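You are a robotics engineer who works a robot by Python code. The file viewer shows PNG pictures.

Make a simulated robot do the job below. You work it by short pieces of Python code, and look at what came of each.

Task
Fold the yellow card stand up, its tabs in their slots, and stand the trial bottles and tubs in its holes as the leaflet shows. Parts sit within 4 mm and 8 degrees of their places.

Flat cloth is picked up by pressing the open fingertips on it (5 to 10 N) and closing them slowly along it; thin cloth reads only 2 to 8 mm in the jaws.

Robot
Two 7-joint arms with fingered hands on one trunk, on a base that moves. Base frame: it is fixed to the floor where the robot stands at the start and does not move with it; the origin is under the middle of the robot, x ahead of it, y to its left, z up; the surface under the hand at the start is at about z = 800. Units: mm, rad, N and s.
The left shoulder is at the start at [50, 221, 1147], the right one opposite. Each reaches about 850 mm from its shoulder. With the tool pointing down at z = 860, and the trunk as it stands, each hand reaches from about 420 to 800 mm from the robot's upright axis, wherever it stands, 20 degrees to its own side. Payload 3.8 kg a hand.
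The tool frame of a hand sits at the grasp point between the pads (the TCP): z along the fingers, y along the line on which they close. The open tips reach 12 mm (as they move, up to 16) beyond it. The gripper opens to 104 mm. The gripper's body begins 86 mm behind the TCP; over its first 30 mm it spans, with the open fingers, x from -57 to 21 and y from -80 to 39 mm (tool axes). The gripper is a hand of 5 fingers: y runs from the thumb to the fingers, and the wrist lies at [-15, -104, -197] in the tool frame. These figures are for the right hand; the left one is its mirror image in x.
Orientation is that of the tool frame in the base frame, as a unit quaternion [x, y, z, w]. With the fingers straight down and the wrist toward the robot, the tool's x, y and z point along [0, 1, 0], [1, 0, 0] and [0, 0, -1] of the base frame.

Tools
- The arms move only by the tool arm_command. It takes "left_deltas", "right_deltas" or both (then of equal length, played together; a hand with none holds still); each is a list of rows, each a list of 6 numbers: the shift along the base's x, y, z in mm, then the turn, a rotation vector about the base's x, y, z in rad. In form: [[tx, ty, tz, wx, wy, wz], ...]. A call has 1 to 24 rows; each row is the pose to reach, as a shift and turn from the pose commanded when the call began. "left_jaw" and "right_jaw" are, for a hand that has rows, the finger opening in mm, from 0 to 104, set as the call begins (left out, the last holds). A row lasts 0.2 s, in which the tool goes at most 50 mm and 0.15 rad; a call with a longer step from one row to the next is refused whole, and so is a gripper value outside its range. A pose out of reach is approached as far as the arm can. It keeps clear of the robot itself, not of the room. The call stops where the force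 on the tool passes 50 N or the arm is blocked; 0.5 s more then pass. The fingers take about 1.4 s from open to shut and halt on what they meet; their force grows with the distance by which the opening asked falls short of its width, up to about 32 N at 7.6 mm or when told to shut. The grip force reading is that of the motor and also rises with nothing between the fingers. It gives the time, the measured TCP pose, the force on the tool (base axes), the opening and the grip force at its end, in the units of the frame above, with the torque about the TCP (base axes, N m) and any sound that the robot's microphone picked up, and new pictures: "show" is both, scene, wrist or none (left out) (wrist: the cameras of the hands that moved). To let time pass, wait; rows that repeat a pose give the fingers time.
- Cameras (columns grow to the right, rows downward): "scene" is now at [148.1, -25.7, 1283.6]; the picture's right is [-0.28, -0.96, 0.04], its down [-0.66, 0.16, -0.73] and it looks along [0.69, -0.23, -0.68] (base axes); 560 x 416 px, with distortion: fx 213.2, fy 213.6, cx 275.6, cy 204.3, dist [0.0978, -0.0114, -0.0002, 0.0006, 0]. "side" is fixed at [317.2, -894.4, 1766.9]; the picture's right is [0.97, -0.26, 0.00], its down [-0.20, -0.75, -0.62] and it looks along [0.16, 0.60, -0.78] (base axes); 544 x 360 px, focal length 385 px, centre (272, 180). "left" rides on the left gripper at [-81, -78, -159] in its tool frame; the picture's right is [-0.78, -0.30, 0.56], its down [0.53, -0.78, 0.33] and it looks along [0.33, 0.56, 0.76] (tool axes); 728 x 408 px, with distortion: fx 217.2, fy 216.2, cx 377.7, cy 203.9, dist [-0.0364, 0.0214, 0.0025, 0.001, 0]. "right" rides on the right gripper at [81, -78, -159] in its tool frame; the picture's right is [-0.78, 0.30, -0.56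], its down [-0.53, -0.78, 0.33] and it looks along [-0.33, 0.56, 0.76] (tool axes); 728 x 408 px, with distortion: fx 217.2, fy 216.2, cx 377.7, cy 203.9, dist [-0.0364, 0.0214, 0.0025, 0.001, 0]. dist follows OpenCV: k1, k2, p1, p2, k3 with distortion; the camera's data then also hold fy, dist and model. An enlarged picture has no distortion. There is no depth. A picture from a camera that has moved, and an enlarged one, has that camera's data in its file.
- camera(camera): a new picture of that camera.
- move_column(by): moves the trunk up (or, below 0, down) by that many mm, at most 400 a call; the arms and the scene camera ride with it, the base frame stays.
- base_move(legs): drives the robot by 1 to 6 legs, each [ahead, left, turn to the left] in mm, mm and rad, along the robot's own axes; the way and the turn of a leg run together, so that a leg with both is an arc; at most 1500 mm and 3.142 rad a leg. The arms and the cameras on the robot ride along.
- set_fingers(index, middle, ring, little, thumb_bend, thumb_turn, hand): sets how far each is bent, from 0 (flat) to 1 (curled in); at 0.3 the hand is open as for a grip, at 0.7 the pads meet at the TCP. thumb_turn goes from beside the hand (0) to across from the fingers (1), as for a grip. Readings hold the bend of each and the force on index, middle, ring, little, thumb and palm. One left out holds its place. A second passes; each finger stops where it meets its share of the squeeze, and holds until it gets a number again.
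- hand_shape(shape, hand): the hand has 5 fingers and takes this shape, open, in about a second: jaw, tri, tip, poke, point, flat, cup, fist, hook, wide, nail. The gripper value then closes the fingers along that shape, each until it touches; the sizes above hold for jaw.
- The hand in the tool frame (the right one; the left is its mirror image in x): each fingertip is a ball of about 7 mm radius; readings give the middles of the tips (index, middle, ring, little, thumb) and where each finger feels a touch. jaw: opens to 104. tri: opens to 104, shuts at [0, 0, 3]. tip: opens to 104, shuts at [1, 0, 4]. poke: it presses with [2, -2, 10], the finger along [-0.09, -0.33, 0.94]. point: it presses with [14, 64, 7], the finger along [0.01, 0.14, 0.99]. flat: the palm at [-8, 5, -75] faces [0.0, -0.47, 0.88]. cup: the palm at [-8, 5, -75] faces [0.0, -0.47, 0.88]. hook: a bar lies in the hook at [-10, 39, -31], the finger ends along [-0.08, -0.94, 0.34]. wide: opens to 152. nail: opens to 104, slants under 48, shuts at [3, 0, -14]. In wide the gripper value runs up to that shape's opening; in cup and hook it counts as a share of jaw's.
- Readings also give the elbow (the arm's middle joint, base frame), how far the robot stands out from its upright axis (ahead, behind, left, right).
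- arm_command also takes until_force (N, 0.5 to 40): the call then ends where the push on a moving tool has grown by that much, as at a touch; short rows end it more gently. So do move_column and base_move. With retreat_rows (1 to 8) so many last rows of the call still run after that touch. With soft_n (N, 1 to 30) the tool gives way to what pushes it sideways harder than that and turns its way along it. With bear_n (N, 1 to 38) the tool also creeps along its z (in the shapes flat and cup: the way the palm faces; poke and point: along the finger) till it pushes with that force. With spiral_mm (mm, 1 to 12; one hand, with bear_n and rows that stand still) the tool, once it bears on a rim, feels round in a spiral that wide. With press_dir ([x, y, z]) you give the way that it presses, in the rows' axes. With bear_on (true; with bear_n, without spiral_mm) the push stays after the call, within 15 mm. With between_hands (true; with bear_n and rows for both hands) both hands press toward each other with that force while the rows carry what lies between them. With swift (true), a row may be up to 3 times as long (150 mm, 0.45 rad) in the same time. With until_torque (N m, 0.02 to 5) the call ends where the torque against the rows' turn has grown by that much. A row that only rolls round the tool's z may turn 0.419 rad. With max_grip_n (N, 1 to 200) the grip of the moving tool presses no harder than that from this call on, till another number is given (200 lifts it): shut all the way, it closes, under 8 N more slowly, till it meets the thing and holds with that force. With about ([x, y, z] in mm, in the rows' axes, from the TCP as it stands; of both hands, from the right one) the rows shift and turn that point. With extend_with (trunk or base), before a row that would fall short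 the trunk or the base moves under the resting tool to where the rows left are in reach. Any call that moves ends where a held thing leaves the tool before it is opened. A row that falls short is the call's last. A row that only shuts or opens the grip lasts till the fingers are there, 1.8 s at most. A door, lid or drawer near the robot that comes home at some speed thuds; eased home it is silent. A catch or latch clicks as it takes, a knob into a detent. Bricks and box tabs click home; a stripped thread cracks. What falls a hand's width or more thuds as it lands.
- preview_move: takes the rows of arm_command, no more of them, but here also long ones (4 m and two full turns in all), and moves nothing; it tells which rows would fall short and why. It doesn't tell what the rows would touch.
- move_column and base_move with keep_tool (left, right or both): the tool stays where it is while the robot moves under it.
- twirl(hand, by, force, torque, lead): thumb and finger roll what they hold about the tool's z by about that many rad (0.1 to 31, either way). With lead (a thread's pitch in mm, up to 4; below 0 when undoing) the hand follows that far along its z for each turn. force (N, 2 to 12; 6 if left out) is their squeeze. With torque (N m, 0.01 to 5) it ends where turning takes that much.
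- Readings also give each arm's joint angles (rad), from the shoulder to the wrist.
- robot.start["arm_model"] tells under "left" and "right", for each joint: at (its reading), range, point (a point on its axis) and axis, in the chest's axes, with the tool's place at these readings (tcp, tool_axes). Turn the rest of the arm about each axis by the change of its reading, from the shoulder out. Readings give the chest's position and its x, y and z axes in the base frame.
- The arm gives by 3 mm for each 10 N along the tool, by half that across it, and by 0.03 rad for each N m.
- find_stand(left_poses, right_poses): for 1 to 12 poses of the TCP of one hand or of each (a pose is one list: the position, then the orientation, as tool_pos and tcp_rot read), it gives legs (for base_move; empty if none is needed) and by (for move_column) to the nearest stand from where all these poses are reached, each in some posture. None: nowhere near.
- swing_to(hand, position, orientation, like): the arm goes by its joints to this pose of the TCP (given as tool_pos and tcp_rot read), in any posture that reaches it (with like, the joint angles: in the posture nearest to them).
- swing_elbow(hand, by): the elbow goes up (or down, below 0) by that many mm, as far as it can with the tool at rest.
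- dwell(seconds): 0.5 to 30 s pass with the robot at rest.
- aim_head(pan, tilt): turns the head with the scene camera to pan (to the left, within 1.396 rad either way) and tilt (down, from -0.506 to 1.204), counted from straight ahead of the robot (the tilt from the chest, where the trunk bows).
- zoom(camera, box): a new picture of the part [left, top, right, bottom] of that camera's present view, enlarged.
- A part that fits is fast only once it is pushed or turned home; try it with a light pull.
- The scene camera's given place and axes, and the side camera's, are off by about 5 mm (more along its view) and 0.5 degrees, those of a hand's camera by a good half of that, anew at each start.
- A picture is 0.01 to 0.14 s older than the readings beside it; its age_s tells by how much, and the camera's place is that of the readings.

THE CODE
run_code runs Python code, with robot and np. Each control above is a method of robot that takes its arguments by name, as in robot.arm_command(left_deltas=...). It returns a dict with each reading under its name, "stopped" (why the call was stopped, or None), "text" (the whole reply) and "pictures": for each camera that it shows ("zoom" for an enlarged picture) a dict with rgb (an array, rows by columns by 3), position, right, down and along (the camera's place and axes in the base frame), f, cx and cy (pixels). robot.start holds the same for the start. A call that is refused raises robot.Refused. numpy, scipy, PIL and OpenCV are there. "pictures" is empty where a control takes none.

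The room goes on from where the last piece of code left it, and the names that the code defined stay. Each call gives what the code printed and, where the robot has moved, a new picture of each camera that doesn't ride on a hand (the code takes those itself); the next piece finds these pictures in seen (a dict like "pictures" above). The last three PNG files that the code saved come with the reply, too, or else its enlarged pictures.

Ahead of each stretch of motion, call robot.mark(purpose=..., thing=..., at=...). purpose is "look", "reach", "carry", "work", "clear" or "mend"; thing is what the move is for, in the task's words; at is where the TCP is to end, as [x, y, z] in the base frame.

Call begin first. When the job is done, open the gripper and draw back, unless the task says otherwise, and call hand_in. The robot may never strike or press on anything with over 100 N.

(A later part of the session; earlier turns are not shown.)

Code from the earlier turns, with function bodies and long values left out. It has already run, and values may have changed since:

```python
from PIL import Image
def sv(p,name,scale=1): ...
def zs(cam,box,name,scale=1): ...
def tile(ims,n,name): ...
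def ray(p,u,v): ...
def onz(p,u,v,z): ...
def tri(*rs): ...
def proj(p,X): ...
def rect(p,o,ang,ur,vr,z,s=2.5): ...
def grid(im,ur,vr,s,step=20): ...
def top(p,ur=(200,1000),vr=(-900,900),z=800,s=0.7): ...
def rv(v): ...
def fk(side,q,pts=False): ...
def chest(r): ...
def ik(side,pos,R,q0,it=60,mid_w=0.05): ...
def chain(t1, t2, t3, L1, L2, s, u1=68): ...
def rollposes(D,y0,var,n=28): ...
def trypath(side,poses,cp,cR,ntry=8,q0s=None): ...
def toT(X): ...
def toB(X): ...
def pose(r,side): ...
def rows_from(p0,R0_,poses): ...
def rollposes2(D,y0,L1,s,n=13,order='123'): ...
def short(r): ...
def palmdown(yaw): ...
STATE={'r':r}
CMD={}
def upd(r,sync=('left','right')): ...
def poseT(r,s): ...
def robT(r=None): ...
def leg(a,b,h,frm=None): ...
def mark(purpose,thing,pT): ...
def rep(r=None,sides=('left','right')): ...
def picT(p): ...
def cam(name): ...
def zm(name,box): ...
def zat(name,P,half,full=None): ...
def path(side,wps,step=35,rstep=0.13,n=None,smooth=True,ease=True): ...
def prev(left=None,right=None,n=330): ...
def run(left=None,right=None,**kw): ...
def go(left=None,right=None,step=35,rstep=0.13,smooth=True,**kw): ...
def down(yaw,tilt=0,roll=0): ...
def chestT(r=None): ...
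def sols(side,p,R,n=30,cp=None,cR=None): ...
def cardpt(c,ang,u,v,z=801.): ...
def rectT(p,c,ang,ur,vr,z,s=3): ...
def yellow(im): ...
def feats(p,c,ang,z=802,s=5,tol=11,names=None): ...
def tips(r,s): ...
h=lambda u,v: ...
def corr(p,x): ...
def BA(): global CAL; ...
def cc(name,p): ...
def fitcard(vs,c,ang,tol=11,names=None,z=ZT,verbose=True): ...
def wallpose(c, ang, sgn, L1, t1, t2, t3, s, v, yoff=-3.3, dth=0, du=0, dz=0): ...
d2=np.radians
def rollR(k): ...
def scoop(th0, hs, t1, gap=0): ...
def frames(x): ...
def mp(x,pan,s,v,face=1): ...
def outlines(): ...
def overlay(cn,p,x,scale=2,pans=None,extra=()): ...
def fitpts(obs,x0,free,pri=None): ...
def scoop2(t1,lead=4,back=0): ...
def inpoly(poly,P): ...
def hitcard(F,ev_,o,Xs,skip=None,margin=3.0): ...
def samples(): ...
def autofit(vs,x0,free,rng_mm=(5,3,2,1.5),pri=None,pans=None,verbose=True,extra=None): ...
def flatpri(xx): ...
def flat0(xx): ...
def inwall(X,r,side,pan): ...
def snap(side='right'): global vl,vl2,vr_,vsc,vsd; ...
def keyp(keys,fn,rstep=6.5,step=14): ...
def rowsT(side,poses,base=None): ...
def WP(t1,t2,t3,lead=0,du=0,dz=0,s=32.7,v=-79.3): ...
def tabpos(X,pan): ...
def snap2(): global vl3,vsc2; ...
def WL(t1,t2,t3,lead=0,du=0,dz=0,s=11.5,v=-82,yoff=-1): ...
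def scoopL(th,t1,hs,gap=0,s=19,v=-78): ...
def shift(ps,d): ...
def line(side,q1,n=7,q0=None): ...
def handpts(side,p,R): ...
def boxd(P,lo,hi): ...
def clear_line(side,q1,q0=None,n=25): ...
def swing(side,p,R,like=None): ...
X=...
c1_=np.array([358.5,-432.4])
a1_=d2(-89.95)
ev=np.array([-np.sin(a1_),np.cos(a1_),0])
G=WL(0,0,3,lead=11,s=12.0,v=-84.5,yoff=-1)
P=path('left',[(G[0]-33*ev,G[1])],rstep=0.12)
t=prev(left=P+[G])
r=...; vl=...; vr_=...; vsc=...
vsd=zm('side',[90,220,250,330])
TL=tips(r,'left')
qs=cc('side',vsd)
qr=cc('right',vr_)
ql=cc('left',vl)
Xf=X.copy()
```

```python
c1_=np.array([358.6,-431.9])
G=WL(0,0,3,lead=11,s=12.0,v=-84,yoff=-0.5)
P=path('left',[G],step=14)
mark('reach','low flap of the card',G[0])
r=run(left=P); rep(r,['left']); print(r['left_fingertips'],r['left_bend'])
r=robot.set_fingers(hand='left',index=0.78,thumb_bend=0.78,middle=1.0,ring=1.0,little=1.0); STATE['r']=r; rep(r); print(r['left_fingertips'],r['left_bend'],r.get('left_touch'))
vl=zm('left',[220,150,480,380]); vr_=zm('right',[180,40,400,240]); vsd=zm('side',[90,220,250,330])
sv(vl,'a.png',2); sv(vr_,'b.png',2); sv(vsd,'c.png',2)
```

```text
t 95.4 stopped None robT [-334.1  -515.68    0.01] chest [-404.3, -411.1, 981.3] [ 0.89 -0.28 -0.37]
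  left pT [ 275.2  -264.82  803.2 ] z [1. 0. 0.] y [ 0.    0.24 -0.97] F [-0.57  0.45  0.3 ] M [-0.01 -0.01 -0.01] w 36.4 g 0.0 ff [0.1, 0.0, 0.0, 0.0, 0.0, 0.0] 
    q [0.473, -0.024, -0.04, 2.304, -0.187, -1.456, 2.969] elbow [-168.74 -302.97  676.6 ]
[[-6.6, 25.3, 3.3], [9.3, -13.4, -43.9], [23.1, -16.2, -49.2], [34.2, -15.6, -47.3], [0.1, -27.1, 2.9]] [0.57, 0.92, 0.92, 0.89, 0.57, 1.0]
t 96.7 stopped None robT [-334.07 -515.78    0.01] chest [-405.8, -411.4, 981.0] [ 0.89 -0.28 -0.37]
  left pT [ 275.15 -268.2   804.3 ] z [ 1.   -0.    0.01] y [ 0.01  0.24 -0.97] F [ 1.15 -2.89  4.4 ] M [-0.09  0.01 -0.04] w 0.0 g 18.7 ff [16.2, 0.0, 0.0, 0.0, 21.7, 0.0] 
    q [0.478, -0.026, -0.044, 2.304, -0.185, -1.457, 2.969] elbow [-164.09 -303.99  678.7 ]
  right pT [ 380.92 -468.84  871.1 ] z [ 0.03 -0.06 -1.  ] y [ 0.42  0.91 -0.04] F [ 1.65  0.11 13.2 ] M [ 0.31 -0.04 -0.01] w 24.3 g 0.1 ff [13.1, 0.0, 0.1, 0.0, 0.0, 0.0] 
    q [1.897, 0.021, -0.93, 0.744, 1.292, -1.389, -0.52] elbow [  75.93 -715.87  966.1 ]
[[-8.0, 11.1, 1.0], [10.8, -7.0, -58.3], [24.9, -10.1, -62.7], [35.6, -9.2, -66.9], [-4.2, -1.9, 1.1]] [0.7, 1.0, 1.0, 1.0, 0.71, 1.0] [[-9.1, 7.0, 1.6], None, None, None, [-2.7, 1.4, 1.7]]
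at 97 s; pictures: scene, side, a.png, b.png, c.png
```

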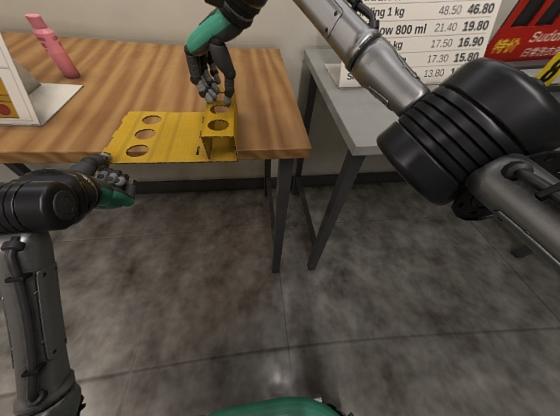

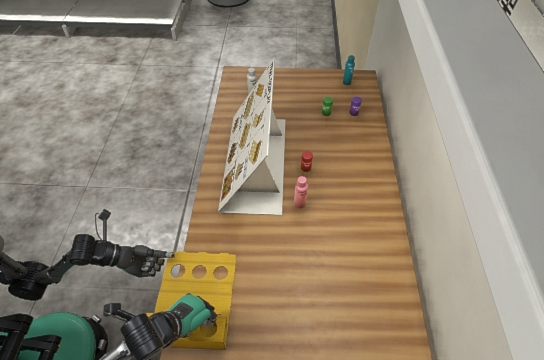

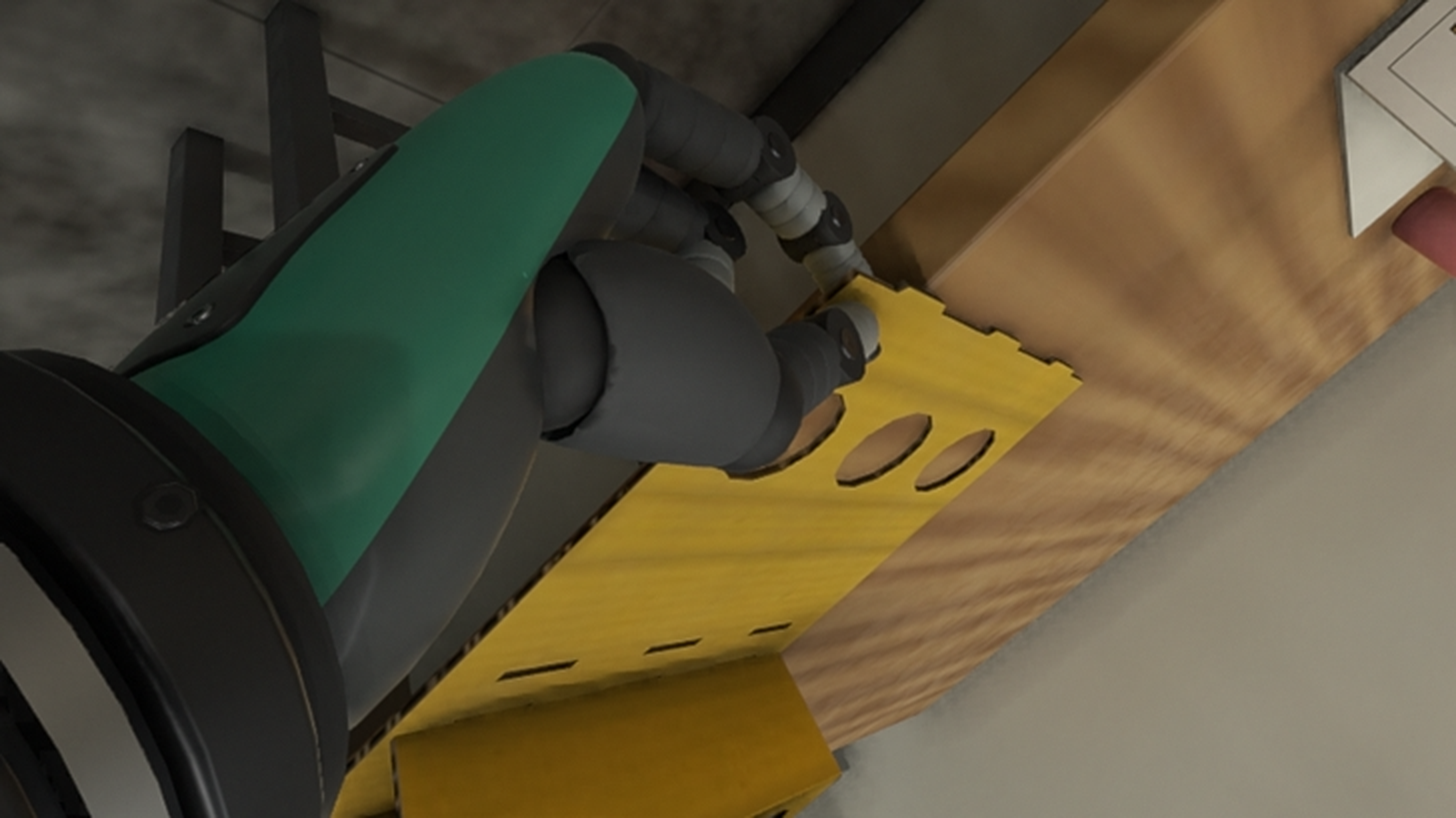

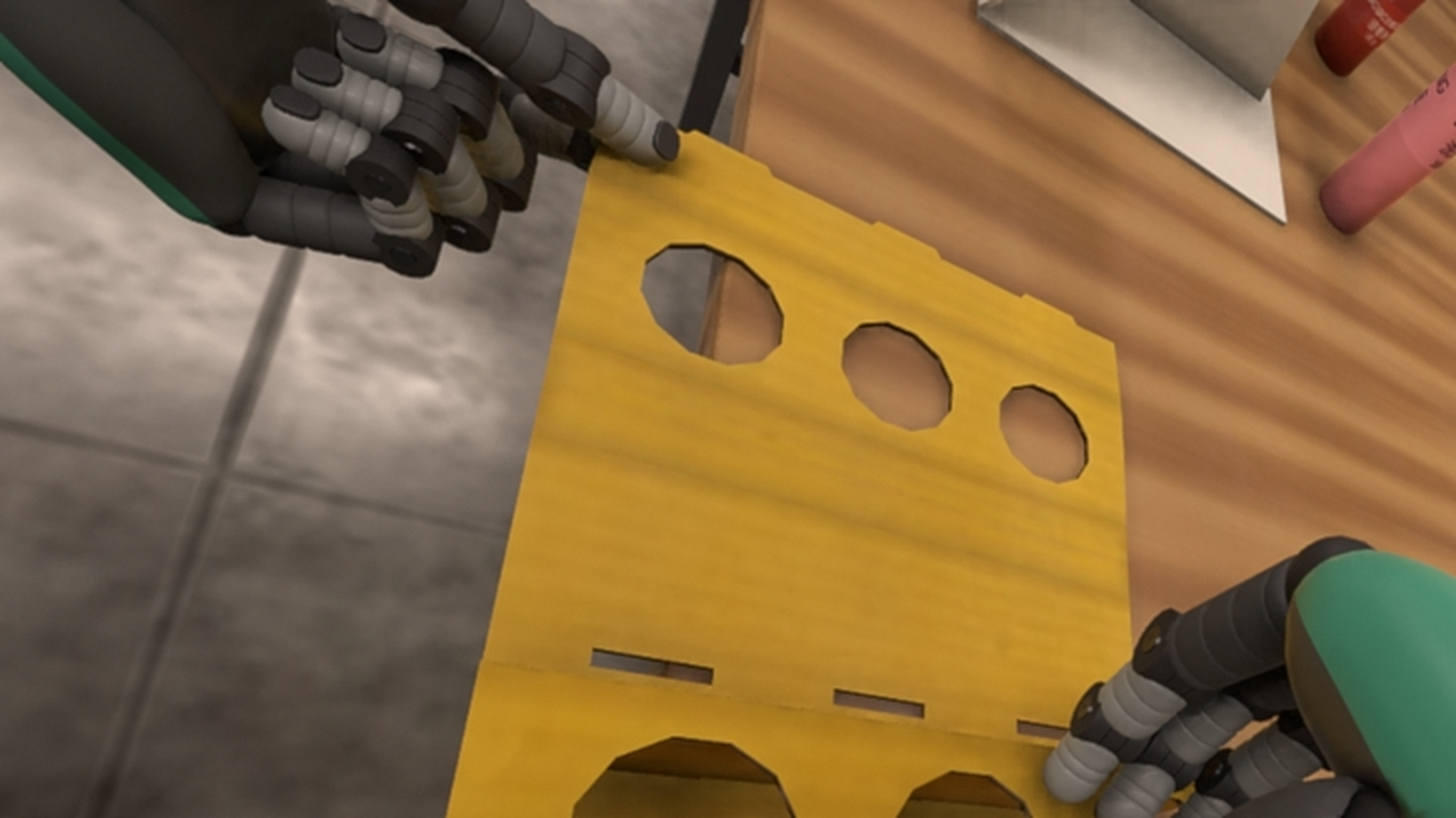

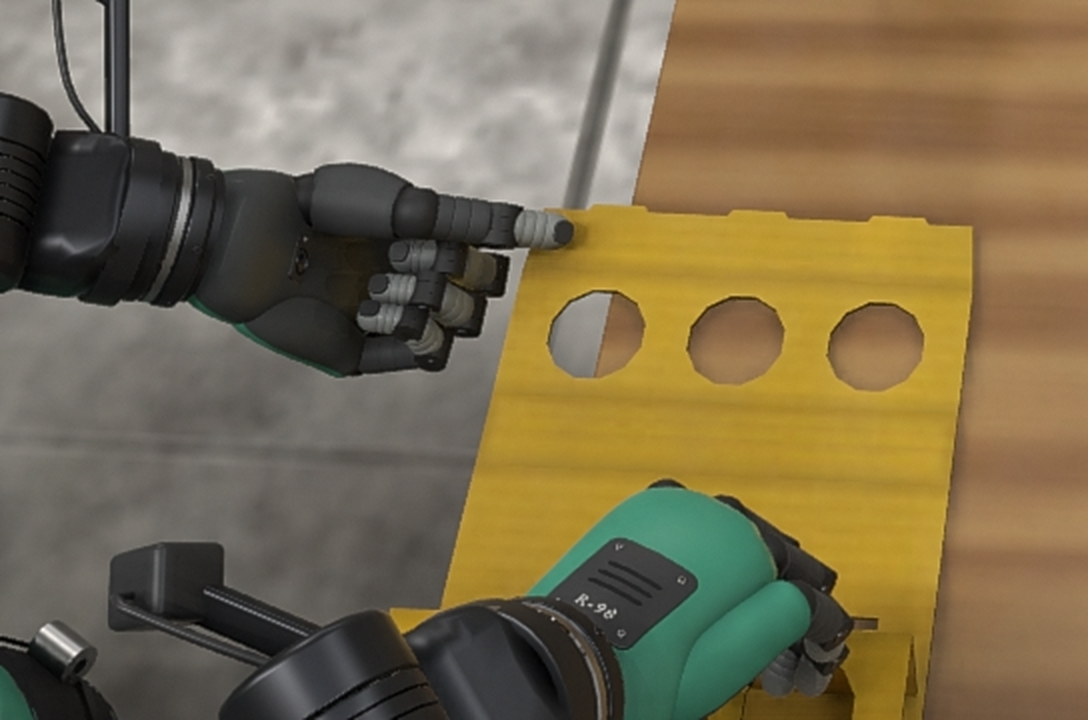

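```python
PC=np.array([-6.1,4.6,1.05])
def WLp(t1,t2,t3,lead=0,du=0,dz=0,s=16.5,v=-82.5):
    p,R=WL(t1,t2,t3,lead,du,dz,s=s,v=v,yoff=0); return p-R@PC,R
print(CMD['left'][0],WLp(0,0,0,14)[0])
K=[(0,0,0,14),(22,9,4,2),(80,10,5,2),(80,11,15,20),(78,12,45,32)]
P=keyp(K,WLp); print(len(P))
t=prev(left=P[:24]); print(t)
if t=='ok':
    mark('work','front wall of the card',P[-1][0])
    r=run(left=P); rep(r); print(r['left_fingertips'],r.get('left_touch'))
    def snapL():
        global vsc,vsd,vl,vr_
        vl=zm('left',[230,160,470,380]); vr_=zm('right',[190,90,430,290]); vsd=zm('side',[110,230,260,340]); vsc=zm('scene',[100,60,260,180])
        return [('scene',vsc),('right',vr_),('left',vl)]
    VS=snapL(); X0=X.copy(); X0[6:9]=[78,12,45]
    X=autofit(VS,X0,[0,1,2,3,4,5,6,7,8],rng_mm=(8,6,4,3,2),pri=[2,2,1,2,2,2,10,10,15]); inwall(X,r,'left','L3')
    TL=tips(r,'left')
    Image.fromarray(overlay('right',vr_,X)).save('a.png');Image.fromarray(overlay('scene',vsc,X)).save('b.png');Image.fromarray(overlay('left',vl,X)).save('c.png')
```

```text
[ 274.45 -265.76  802.23] [ 274.91 -268.3   805.09]
26
ok
t 102.9 stopped None robT [-334.1  -515.68    0.01] chest [-404.2, -412.6, 981.6] [ 0.89 -0.28 -0.37]
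  left pT [ 276.1  -363.05  894.7 ] z [ 1.  0. -0.] y [0.   0.23 0.97] F [ 0.14  1.2  -5.5 ] M [-0.16 -0.05  0.04] w 0.0 g 21.5 ff [20.6, 0.0, 0.0, 0.0, 22.3, 0.0] 
    q [0.913, 0.819, -1.026, 2.112, -1.342, -1.26, 2.002] elbow [-103.03  -95.51  787.1 ]
  right pT [ 381.03 -470.8   874.4 ] z [ 0.03 -0.06 -1.  ] y [ 0.42  0.91 -0.04] F [-1.8  -3.21 15.3 ] M [0.28 0.02 0.03] w 23.1 g 0.1 ff [15.3, 0.0, 0.0, 0.0, 0.1, 0.0] 
    q [1.902, 0.023, -0.927, 0.745, 1.292, -1.398, -0.52] elbow [  75.58 -717.04  968.7 ]
[[-7.7, 13.0, 1.4], [10.8, -7.0, -58.3], [24.9, -10.1, -62.7], [35.6, -9.2, -66.9], [-10.2, -1.9, -0.4]] [[-10.4, 10.6, 2.2], None, None, None, [-6.7, 1.5, -0.6]]
{'scene:B': (25, 0.35), 'scene:T2': (18, 0.75), 'scene:T3': (1, 0.09), 'scene:L1': (1, 1.62), 'scene:L2': (18, 0.57), 'right:B': (7, 0.15), 'right:T2': (12, 0.18), 'right:L1': (6, 0.16), 'right:L2': (21, 0.55), 'right:L3': (7, 0.12), 'left:T2': (6, 0.29), 'left:L2': (18, 0.83), 'left:L3': (3, 0.24)} shifts [-0.17 -0.13  0.99 -0.95  0.78 -0.81]
fit [ 358.2  -430.91  -90.48   89.98   88.63   91.16   52.6    51.43   17.63    0.      0.      0.  ]
s,v,n of TCP,index,middle,ring,little,thumb
 [[15.0, -82.7, -2.9], [29.6, -81.2, -6.6], [2.8, -141.1, -5.0], [-9.3, -145.6, -12.8], [-16.2, -150.0, -21.0], [20.8, -82.9, 5.7]] tilt 45.13791251559837 -0.07522080028365853
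at 103 s; pictures: scene, side, a.png, b.png, c.png
```

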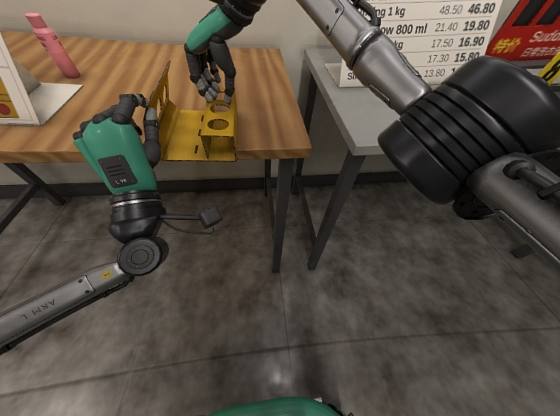

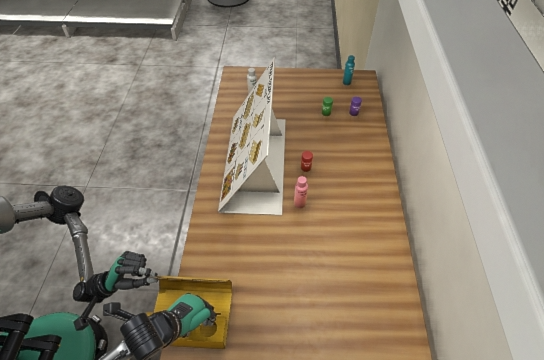

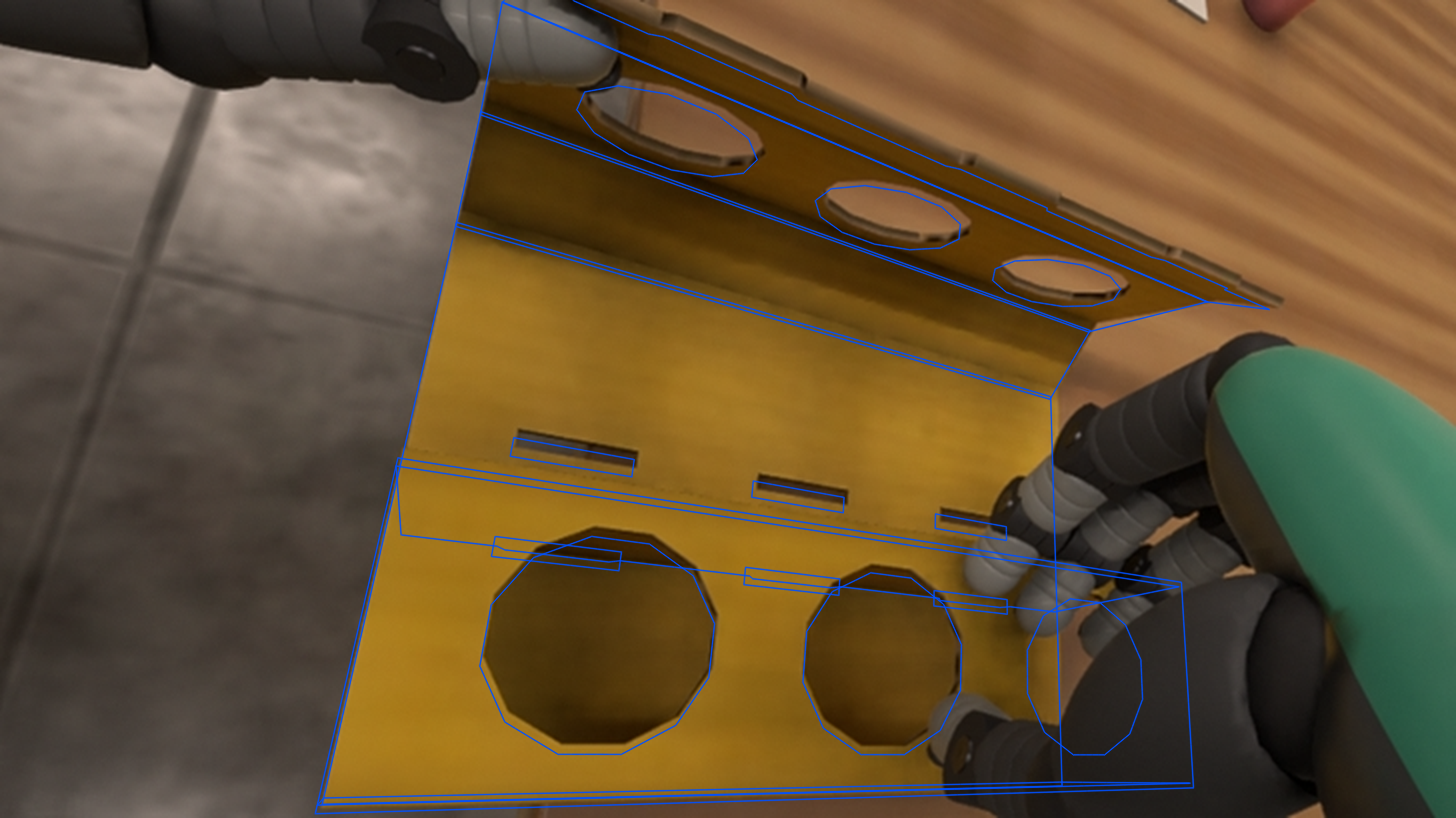

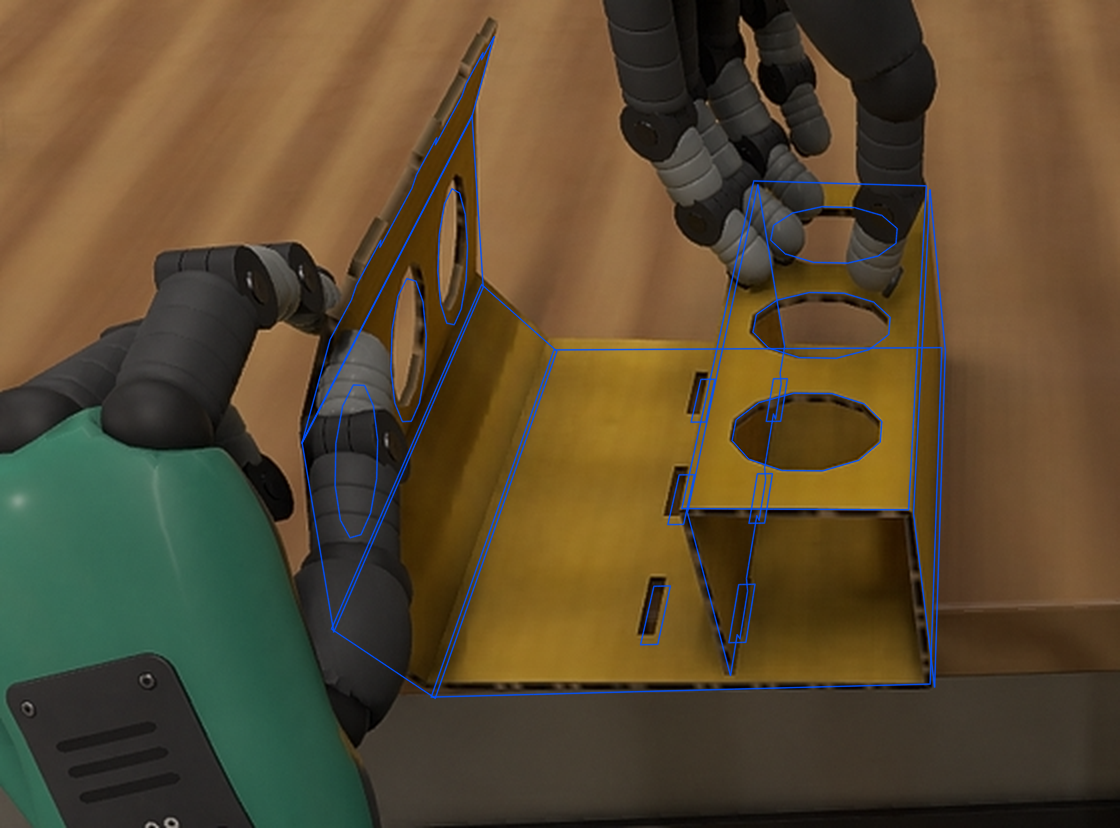

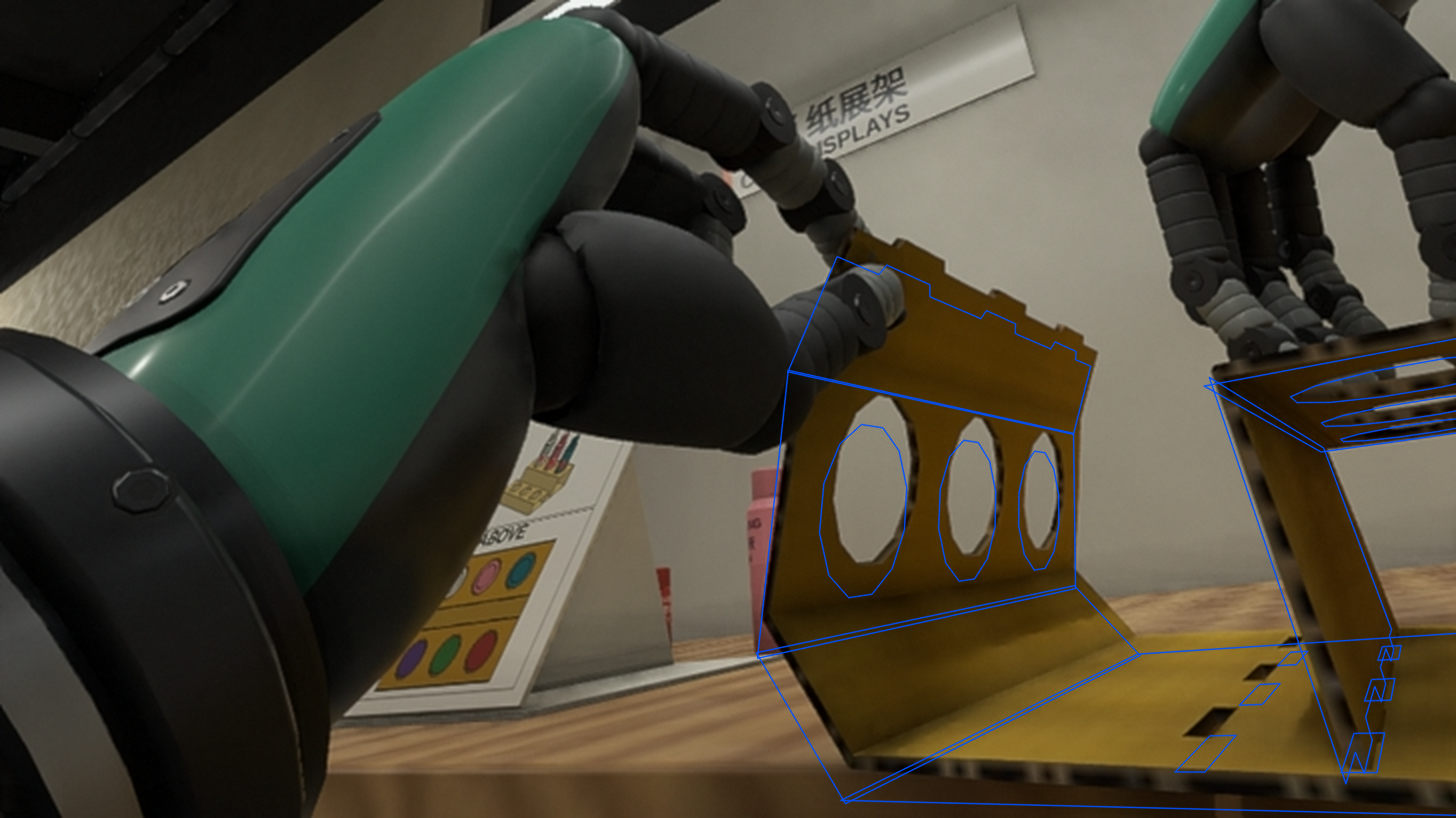

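```python
def pivR(xx): return [(xx[9]+68*np.sin(d2(xx[10])))/0.15,(xx[3]-90.5)/1.5,(xx[4]-89.5)/1.5,(xx[5]-91)/1.5]
X0=X.copy(); X0[9]=3.5; X0[10]=-3; X0[6:9]=[50,50,18]
X=autofit(VS,X0,[0,1,2,3,4,5,6,7,8,9,10,11],rng_mm=(6,4,3,2),pri=[2,2,1,2,2,2,10,10,15,5,5,1],extra=pivR); inwall(X,r,'left','L3')
Image.fromarray(overlay('scene',vsc,X,extra=TL[[0,4]])).save('b.png');Image.fromarray(overlay('left',vl,X,extra=TL[[0,4]])).save('c.png')
sv(zat('side',TL[0],25),'a.png',1.5)
```

```text
{'scene:B': (31, 0.2), 'scene:T2': (15, 0.33), 'scene:T3': (1, 0.1), 'scene:L1': (4, 1.12), 'scene:L2': (30, 0.69), 'right:B': (9, 0.45), 'right:T2': (11, 0.12), 'right:L1': (5, 1.44), 'right:L2': (35, 0.56), 'left:B': (2, 1.2), 'left:T2': (6, 0.14), 'left:L1': (3, 0.58), 'left:L2': (14, 0.82), 'left:L3': (17, 0.4)} shifts [-0.06 -0.02 -0.24  0.09  1.03 -0.84]
fit [ 358.25 -430.95  -90.22   92.98   88.28   91.62   54.6    45.03   28.25    2.54   -2.13   -0.41]
s,v,n of TCP,index,middle,ring,little,thumb
 [[8.7, -83.0, -0.3], [22.6, -81.7, -6.1], [-4.2, -141.3, -0.6], [-17.3, -145.8, -6.5], [-25.3, -150.1, -13.6], [15.7, -83.4, 7.3]] tilt 36.780833987681994 -0.4165890710484456
at 103 s; pictures: b.png, c.png, a.png
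```

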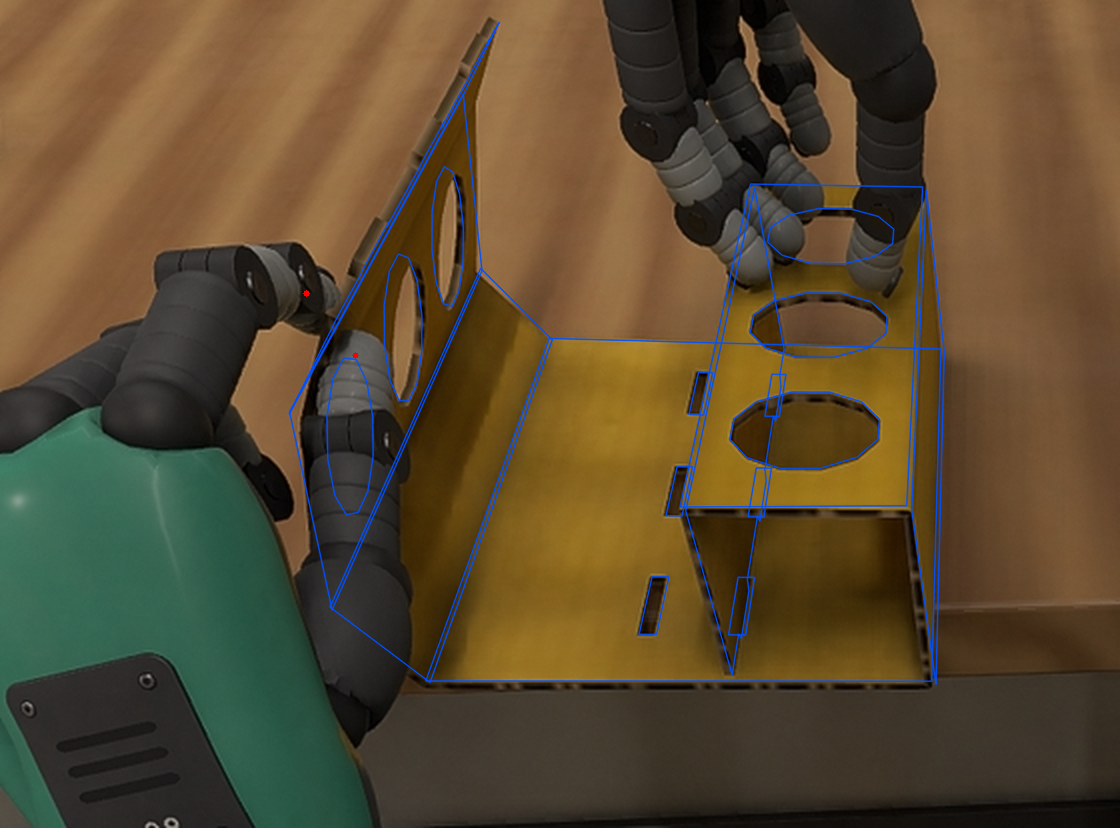

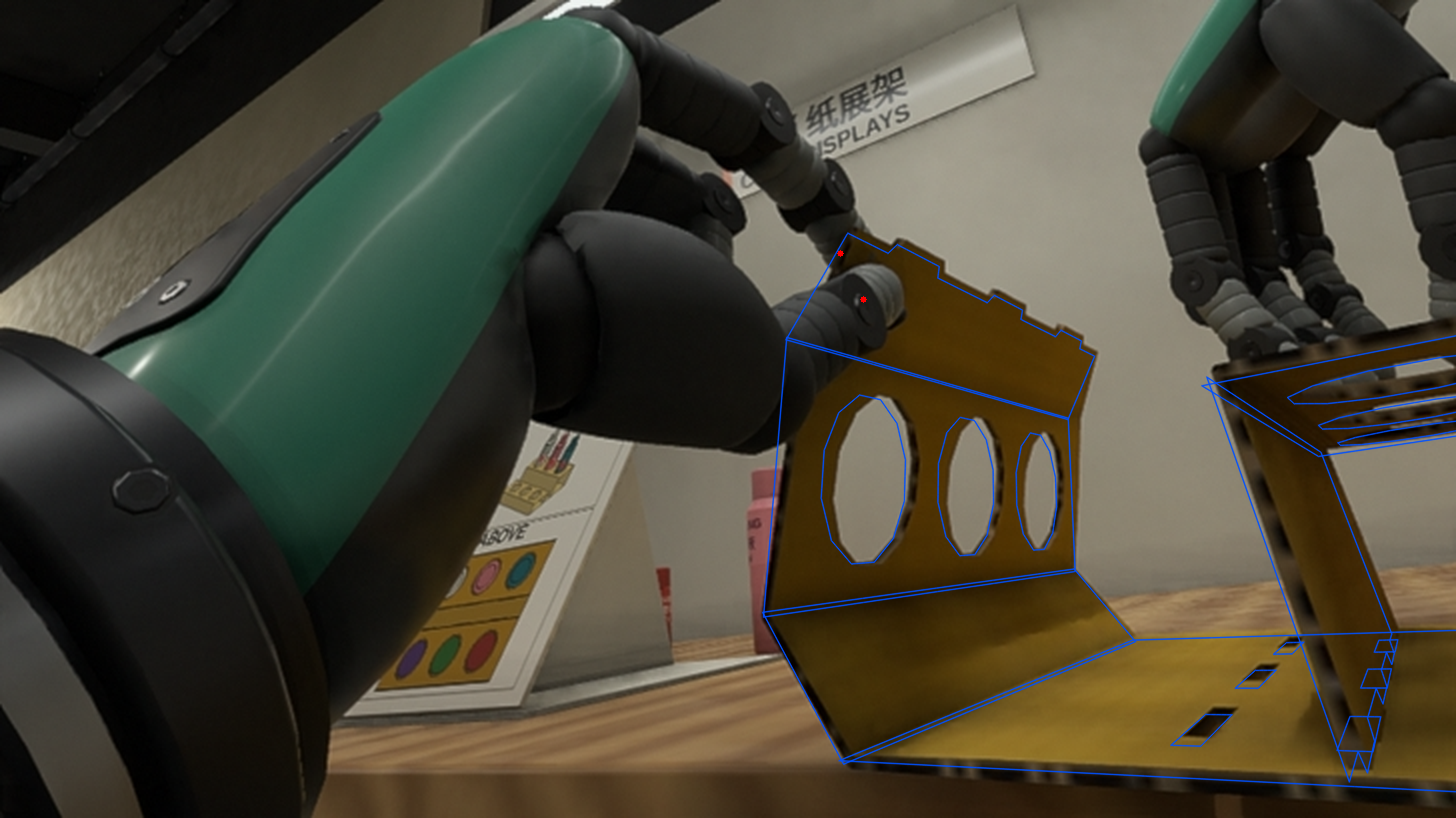

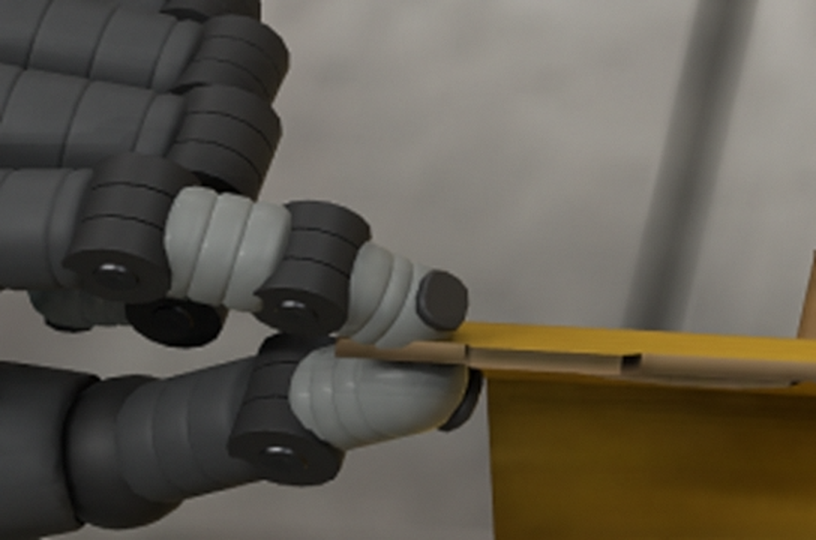

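```python
PC=np.array([-9,5.5,0.5]); c1_=np.array([358.4,-431.3]); a1_=d2(-90.1)
def WLp(t1,t2,t3,lead=0,du=0,dz=0,s=19,v=-82.3):
    p,R=WL(t1,t2,t3,lead,du,dz,s=s,v=v,yoff=0); return p-R@PC,R
print(CMD['left'][0],WLp(55,47,25,40)[0])
K=[(55,47,25,40),(56,47,30,42),(57,46,62,42),(60,45,98,36)]
P=[WLp(*K[0])]+keyp(K,WLp); print(len(P))
t=prev(left=P+keyp([K[-1],(80,70,100,28),(90,90,90,30),(90,90,90,40)],WLp,rstep=14,step=40)); print(t)
if t=='ok':
    mark('work','inner wall of the low tier',P[-1][0])
    r=run(left=P); rep(r); print(r['left_fingertips'],r.get('left_touch'))
    VS=snapL(); X0=X.copy(); X0[6:12]=[60,47,92,0,0,0]
    X=autofit(VS,X0,[0,1,2,3,4,5,6,7,8,9,10],rng_mm=(8,6,4,3,2),pri=[2,2,1,2,2,2,10,10,15,2,2],extra=pivR); inwall(X,r,'left','L3')
    TL=tips(r,'left')
    Image.fromarray(overlay('right',vr_,X)).save('a.png');Image.fromarray(overlay('scene',vsc,X)).save('b.png');Image.fromarray(overlay('left',vl,X)).save('c.png')
```

```text
[ 274.99 -364.49  893.46] [ 275.72 -361.54  889.44]
13
ok
t 106.1 stopped None robT [-334.07 -515.78    0.01] chest [-403.2, -412.3, 978.4] [ 0.88 -0.28 -0.38]
  left pT [ 276.49 -370.07  881.1 ] z [ 1.   -0.    0.01] y [-0.01 -0.86  0.51] F [ 2.65 -1.03  1.  ] M [-0.14 -0.08 -0.06] w 0.0 g 19.0 ff [20.3, 0.0, 0.0, 0.1, 18.7, 0.0] 
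    q [1.138, 1.243, -1.115, 2.234, -1.276, -0.56, 1.281] elbow [-133.46  -26.12  887.4 ]
  right pT [ 379.95 -467.78  871.3 ] z [ 0.03 -0.06 -1.  ] y [ 0.41  0.91 -0.04] F [ 1.1   3.09 14.2 ] M [ 0.35 -0.    0.02] w 23.5 g 0.2 ff [13.8, 0.0, 0.1, 0.0, 0.0, 0.1] 
    q [1.902, 0.023, -0.925, 0.75, 1.292, -1.395, -0.517] elbow [  77.22 -713.04  965.9 ]
[[-7.9, 13.8, 2.0], [10.8, -7.0, -58.3], [24.9, -10.1, -62.7], [35.6, -9.2, -66.9], [-13.5, -0.3, -1.1]] [[-11.2, 12.0, 2.7], None, None, None, [-9.2, 3.7, -0.6]]
{'scene:B': (30, 0.21), 'scene:T2': (13, 1.31), 'scene:T3': (1, 0.07), 'scene:L1': (2, 1.41), 'scene:L3': (33, 0.09), 'right:B': (20, 0.16), 'right:T2': (12, 0.25), 'right:L1': (2, 1.04), 'right:L2': (1, 1.39), 'right:L3': (26, 0.22), 'left:T2': (22, 0.15), 'left:T3': (3, 0.27), 'left:L1': (13, 0.1), 'left:L2': (1, 0.45), 'left:L3': (19, 0.28)} shifts [ 0.03  0.67  0.41 -1.1   1.14 -1.03]
fit [ 360.16 -430.3   -90.41   91.37   88.16   90.78   52.73   57.95   77.2    -0.58    0.45    0.  ]
s,v,n of TCP,index,middle,ring,little,thumb
 [[6.8, -84.1, -4.6], [22.5, -82.0, -6.9], [-5.1, -142.5, -8.2], [-16.3, -147.0, -17.3], [-22.2, -151.4, -26.2], [14.9, -85.1, 6.2]] tilt 51.654713428052986 -0.08297627329505709
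at 106 s; pictures: scene, side, a.png, b.png, c.png
```

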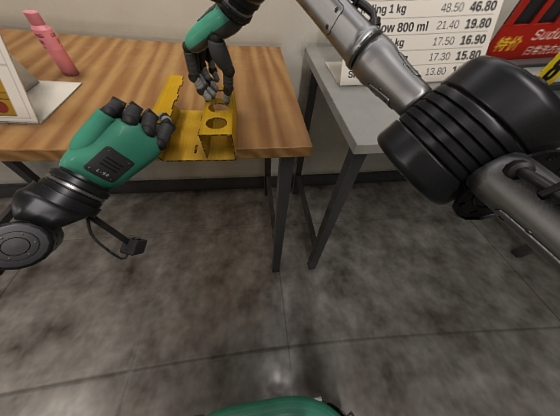

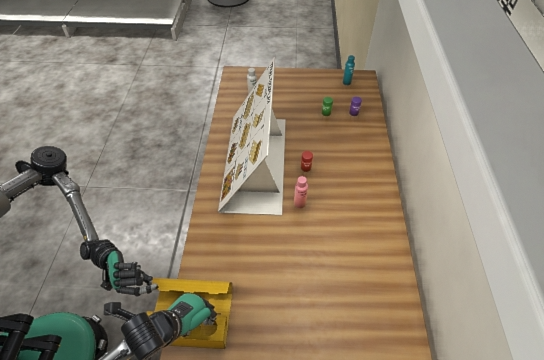

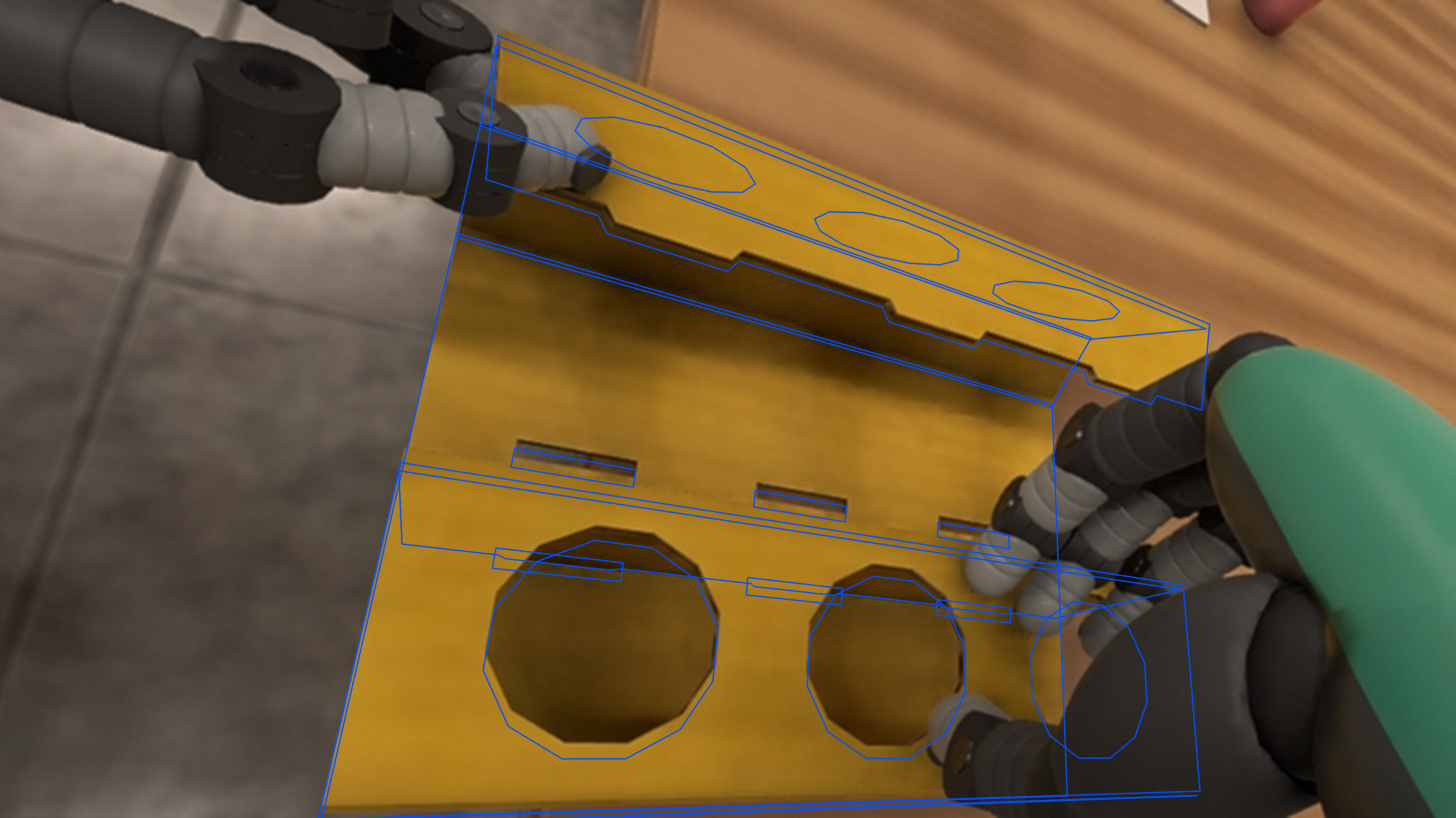

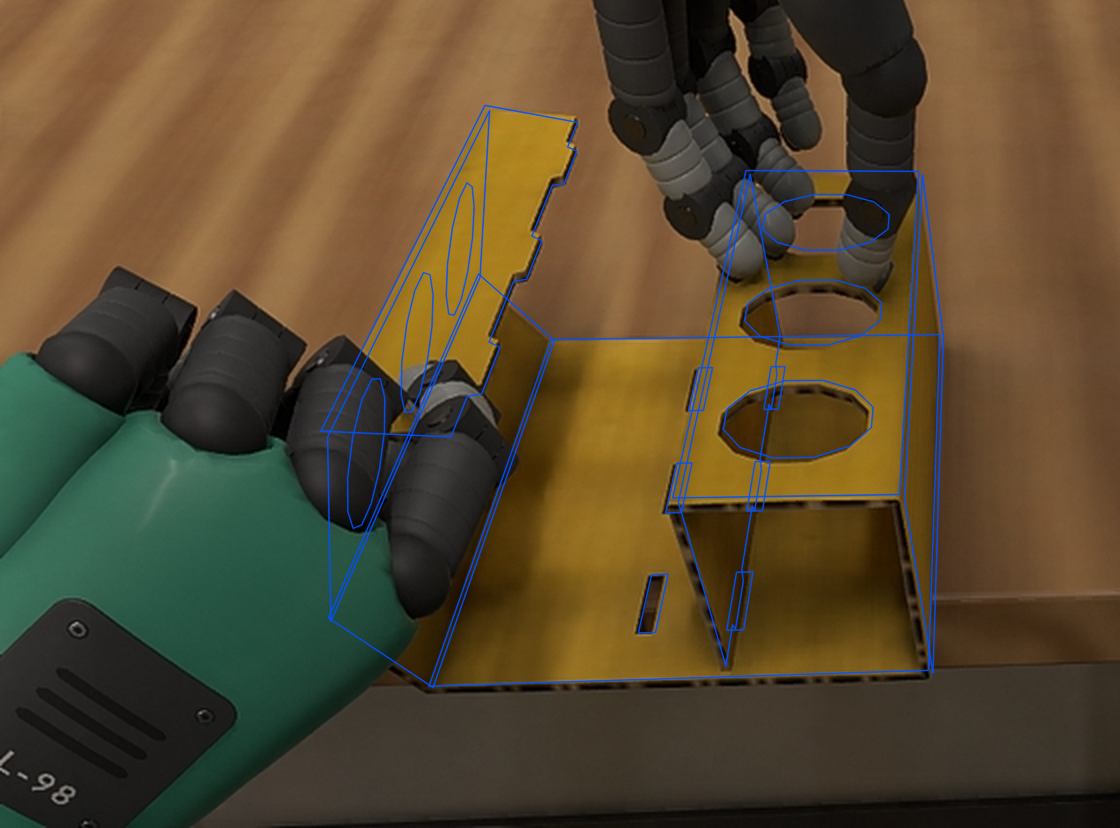

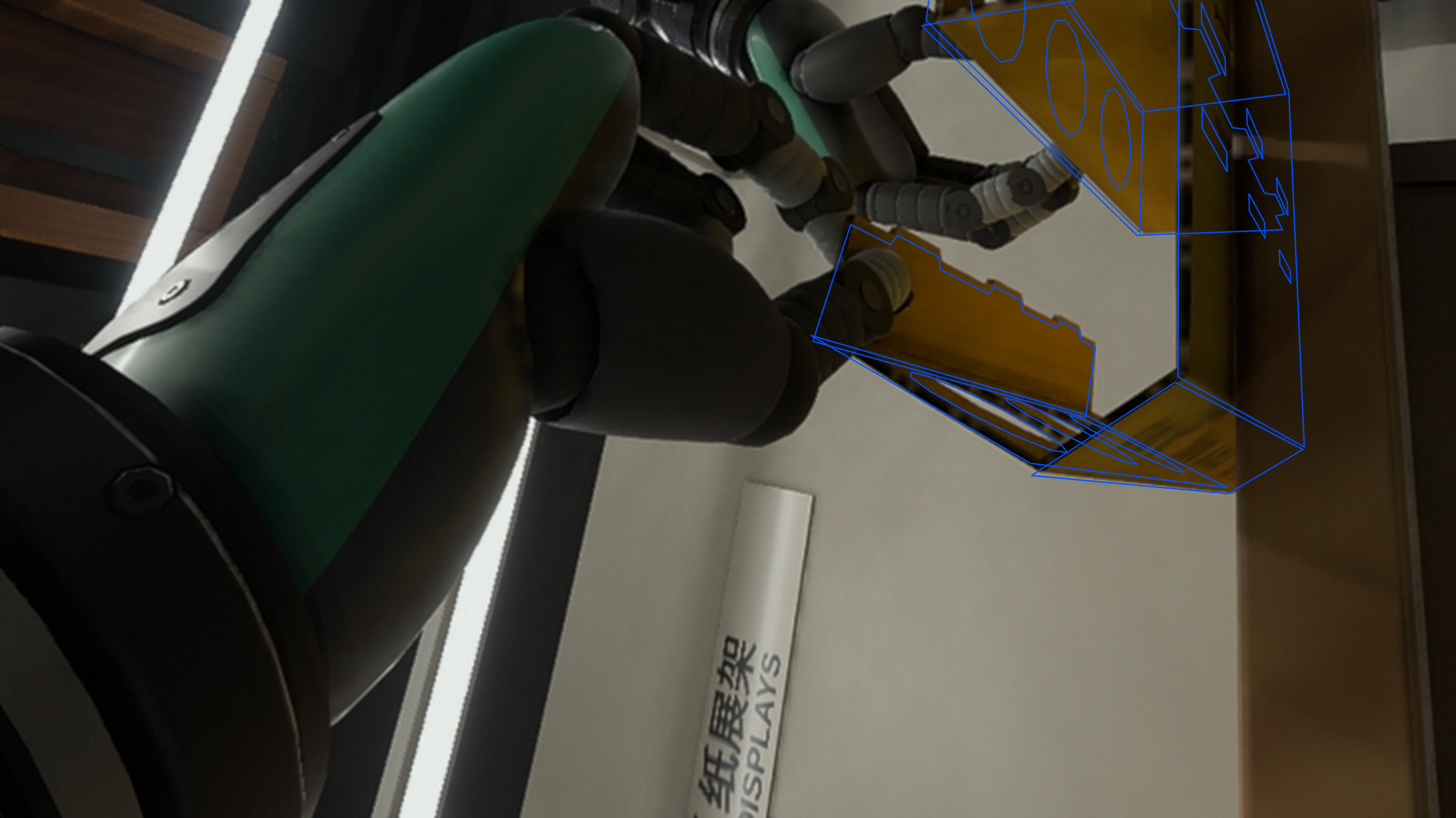

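```python
print(r['left_bend'], r['left_width']); print(r['text'])
sv(zat('left',TL[4],35),'a.png',2); sv(zat('right',TL[0],45),'b.png',2)
```

```text
[0.67, 1.0, 1.0, 1.0, 0.73, 0.96] 0.0
time_s: 106.1
left_tool_pos: [148.6, -437.4, 881.1]
left_tcp_rot: [0.699, 0.078, 0.646, 0.295]
left_contact_force: [2.2, -1.8, 1.0]
left_moment: [-0.16, -0.03, -0.06]
left_width: 0.0
left_grasp_force: 19.0
left_shape: fingers
left_bend: [0.67, 1.0, 1.0, 1.0, 0.73, 0.96]
left_finger forces: [20.3, 0.0, 0.0, 0.1, 18.7, 0.0]
left_fingertips: [[-7.9, 13.8, 2.0], [10.8, -7.0, -58.3], [24.9, -10.1, -62.7], [35.6, -9.2, -66.9], [-13.5, -0.3, -1.1]]
left_touch: [[-11.2, 12.0, 2.7], -, -, -, [-9.2, 3.7, -0.6]]
left_joint angles: [1.138, 1.243, -1.115, 2.234, -1.276, -0.56, 1.281]
left_elbow: [-135.0, 16.4, 887.4]
right_tool_pos: [216.8, -562.3, 871.3]
right_tcp_rot: [0.362, 0.932, -0.027, 0.018]
right_contact_force: [2.0, 2.6, 14.2]
right_still pressing with: 15
right_moment: [0.33, -0.11, 0.02]
right_width: 23.5
right_grasp_force: 0.2
right_shape: jaw
right_bend: [0.61, 0.62, 0.62, 0.62, 0.61, 1.0]
right_finger forces: [13.8, 0.0, 0.1, 0.0, 0.0, 0.1]
right_fingertips: [[4.8, 19.4, 4.5], [-10.9, 17.8, 4.4], [-28.3, 19.7, -0.2], [-41.6, 19.8, -12.2], [0.3, -19.3, 2.4]]
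right_touch: [[10.8, 20.1, 12.5], -, -, -, -]
right_joint angles: [1.902, 0.023, -0.925, 0.75, 1.292, -1.395, -0.517]
right_elbow: [-146.9, -702.0, 965.9]
left joints allow a turn about the tool's z of: [0.349, -4.014]
trunk travel left (down, up): [-72.0, 384.0]
robot x, y, heading: [-477.1, -387.3, -0.303]
stands out: [781.0, 361.0, 561.0, 359.0]
chest position: [-403.2, -412.3, 978.4]
chest axes: [[0.8848, -0.2763, -0.3752], [0.298, 0.9546, -0.0002], [0.3582, -0.1116, 0.9269]]
head pan, tilt: [-0.122, 0.497]
at 106 s; pictures: a.png, b.png
```

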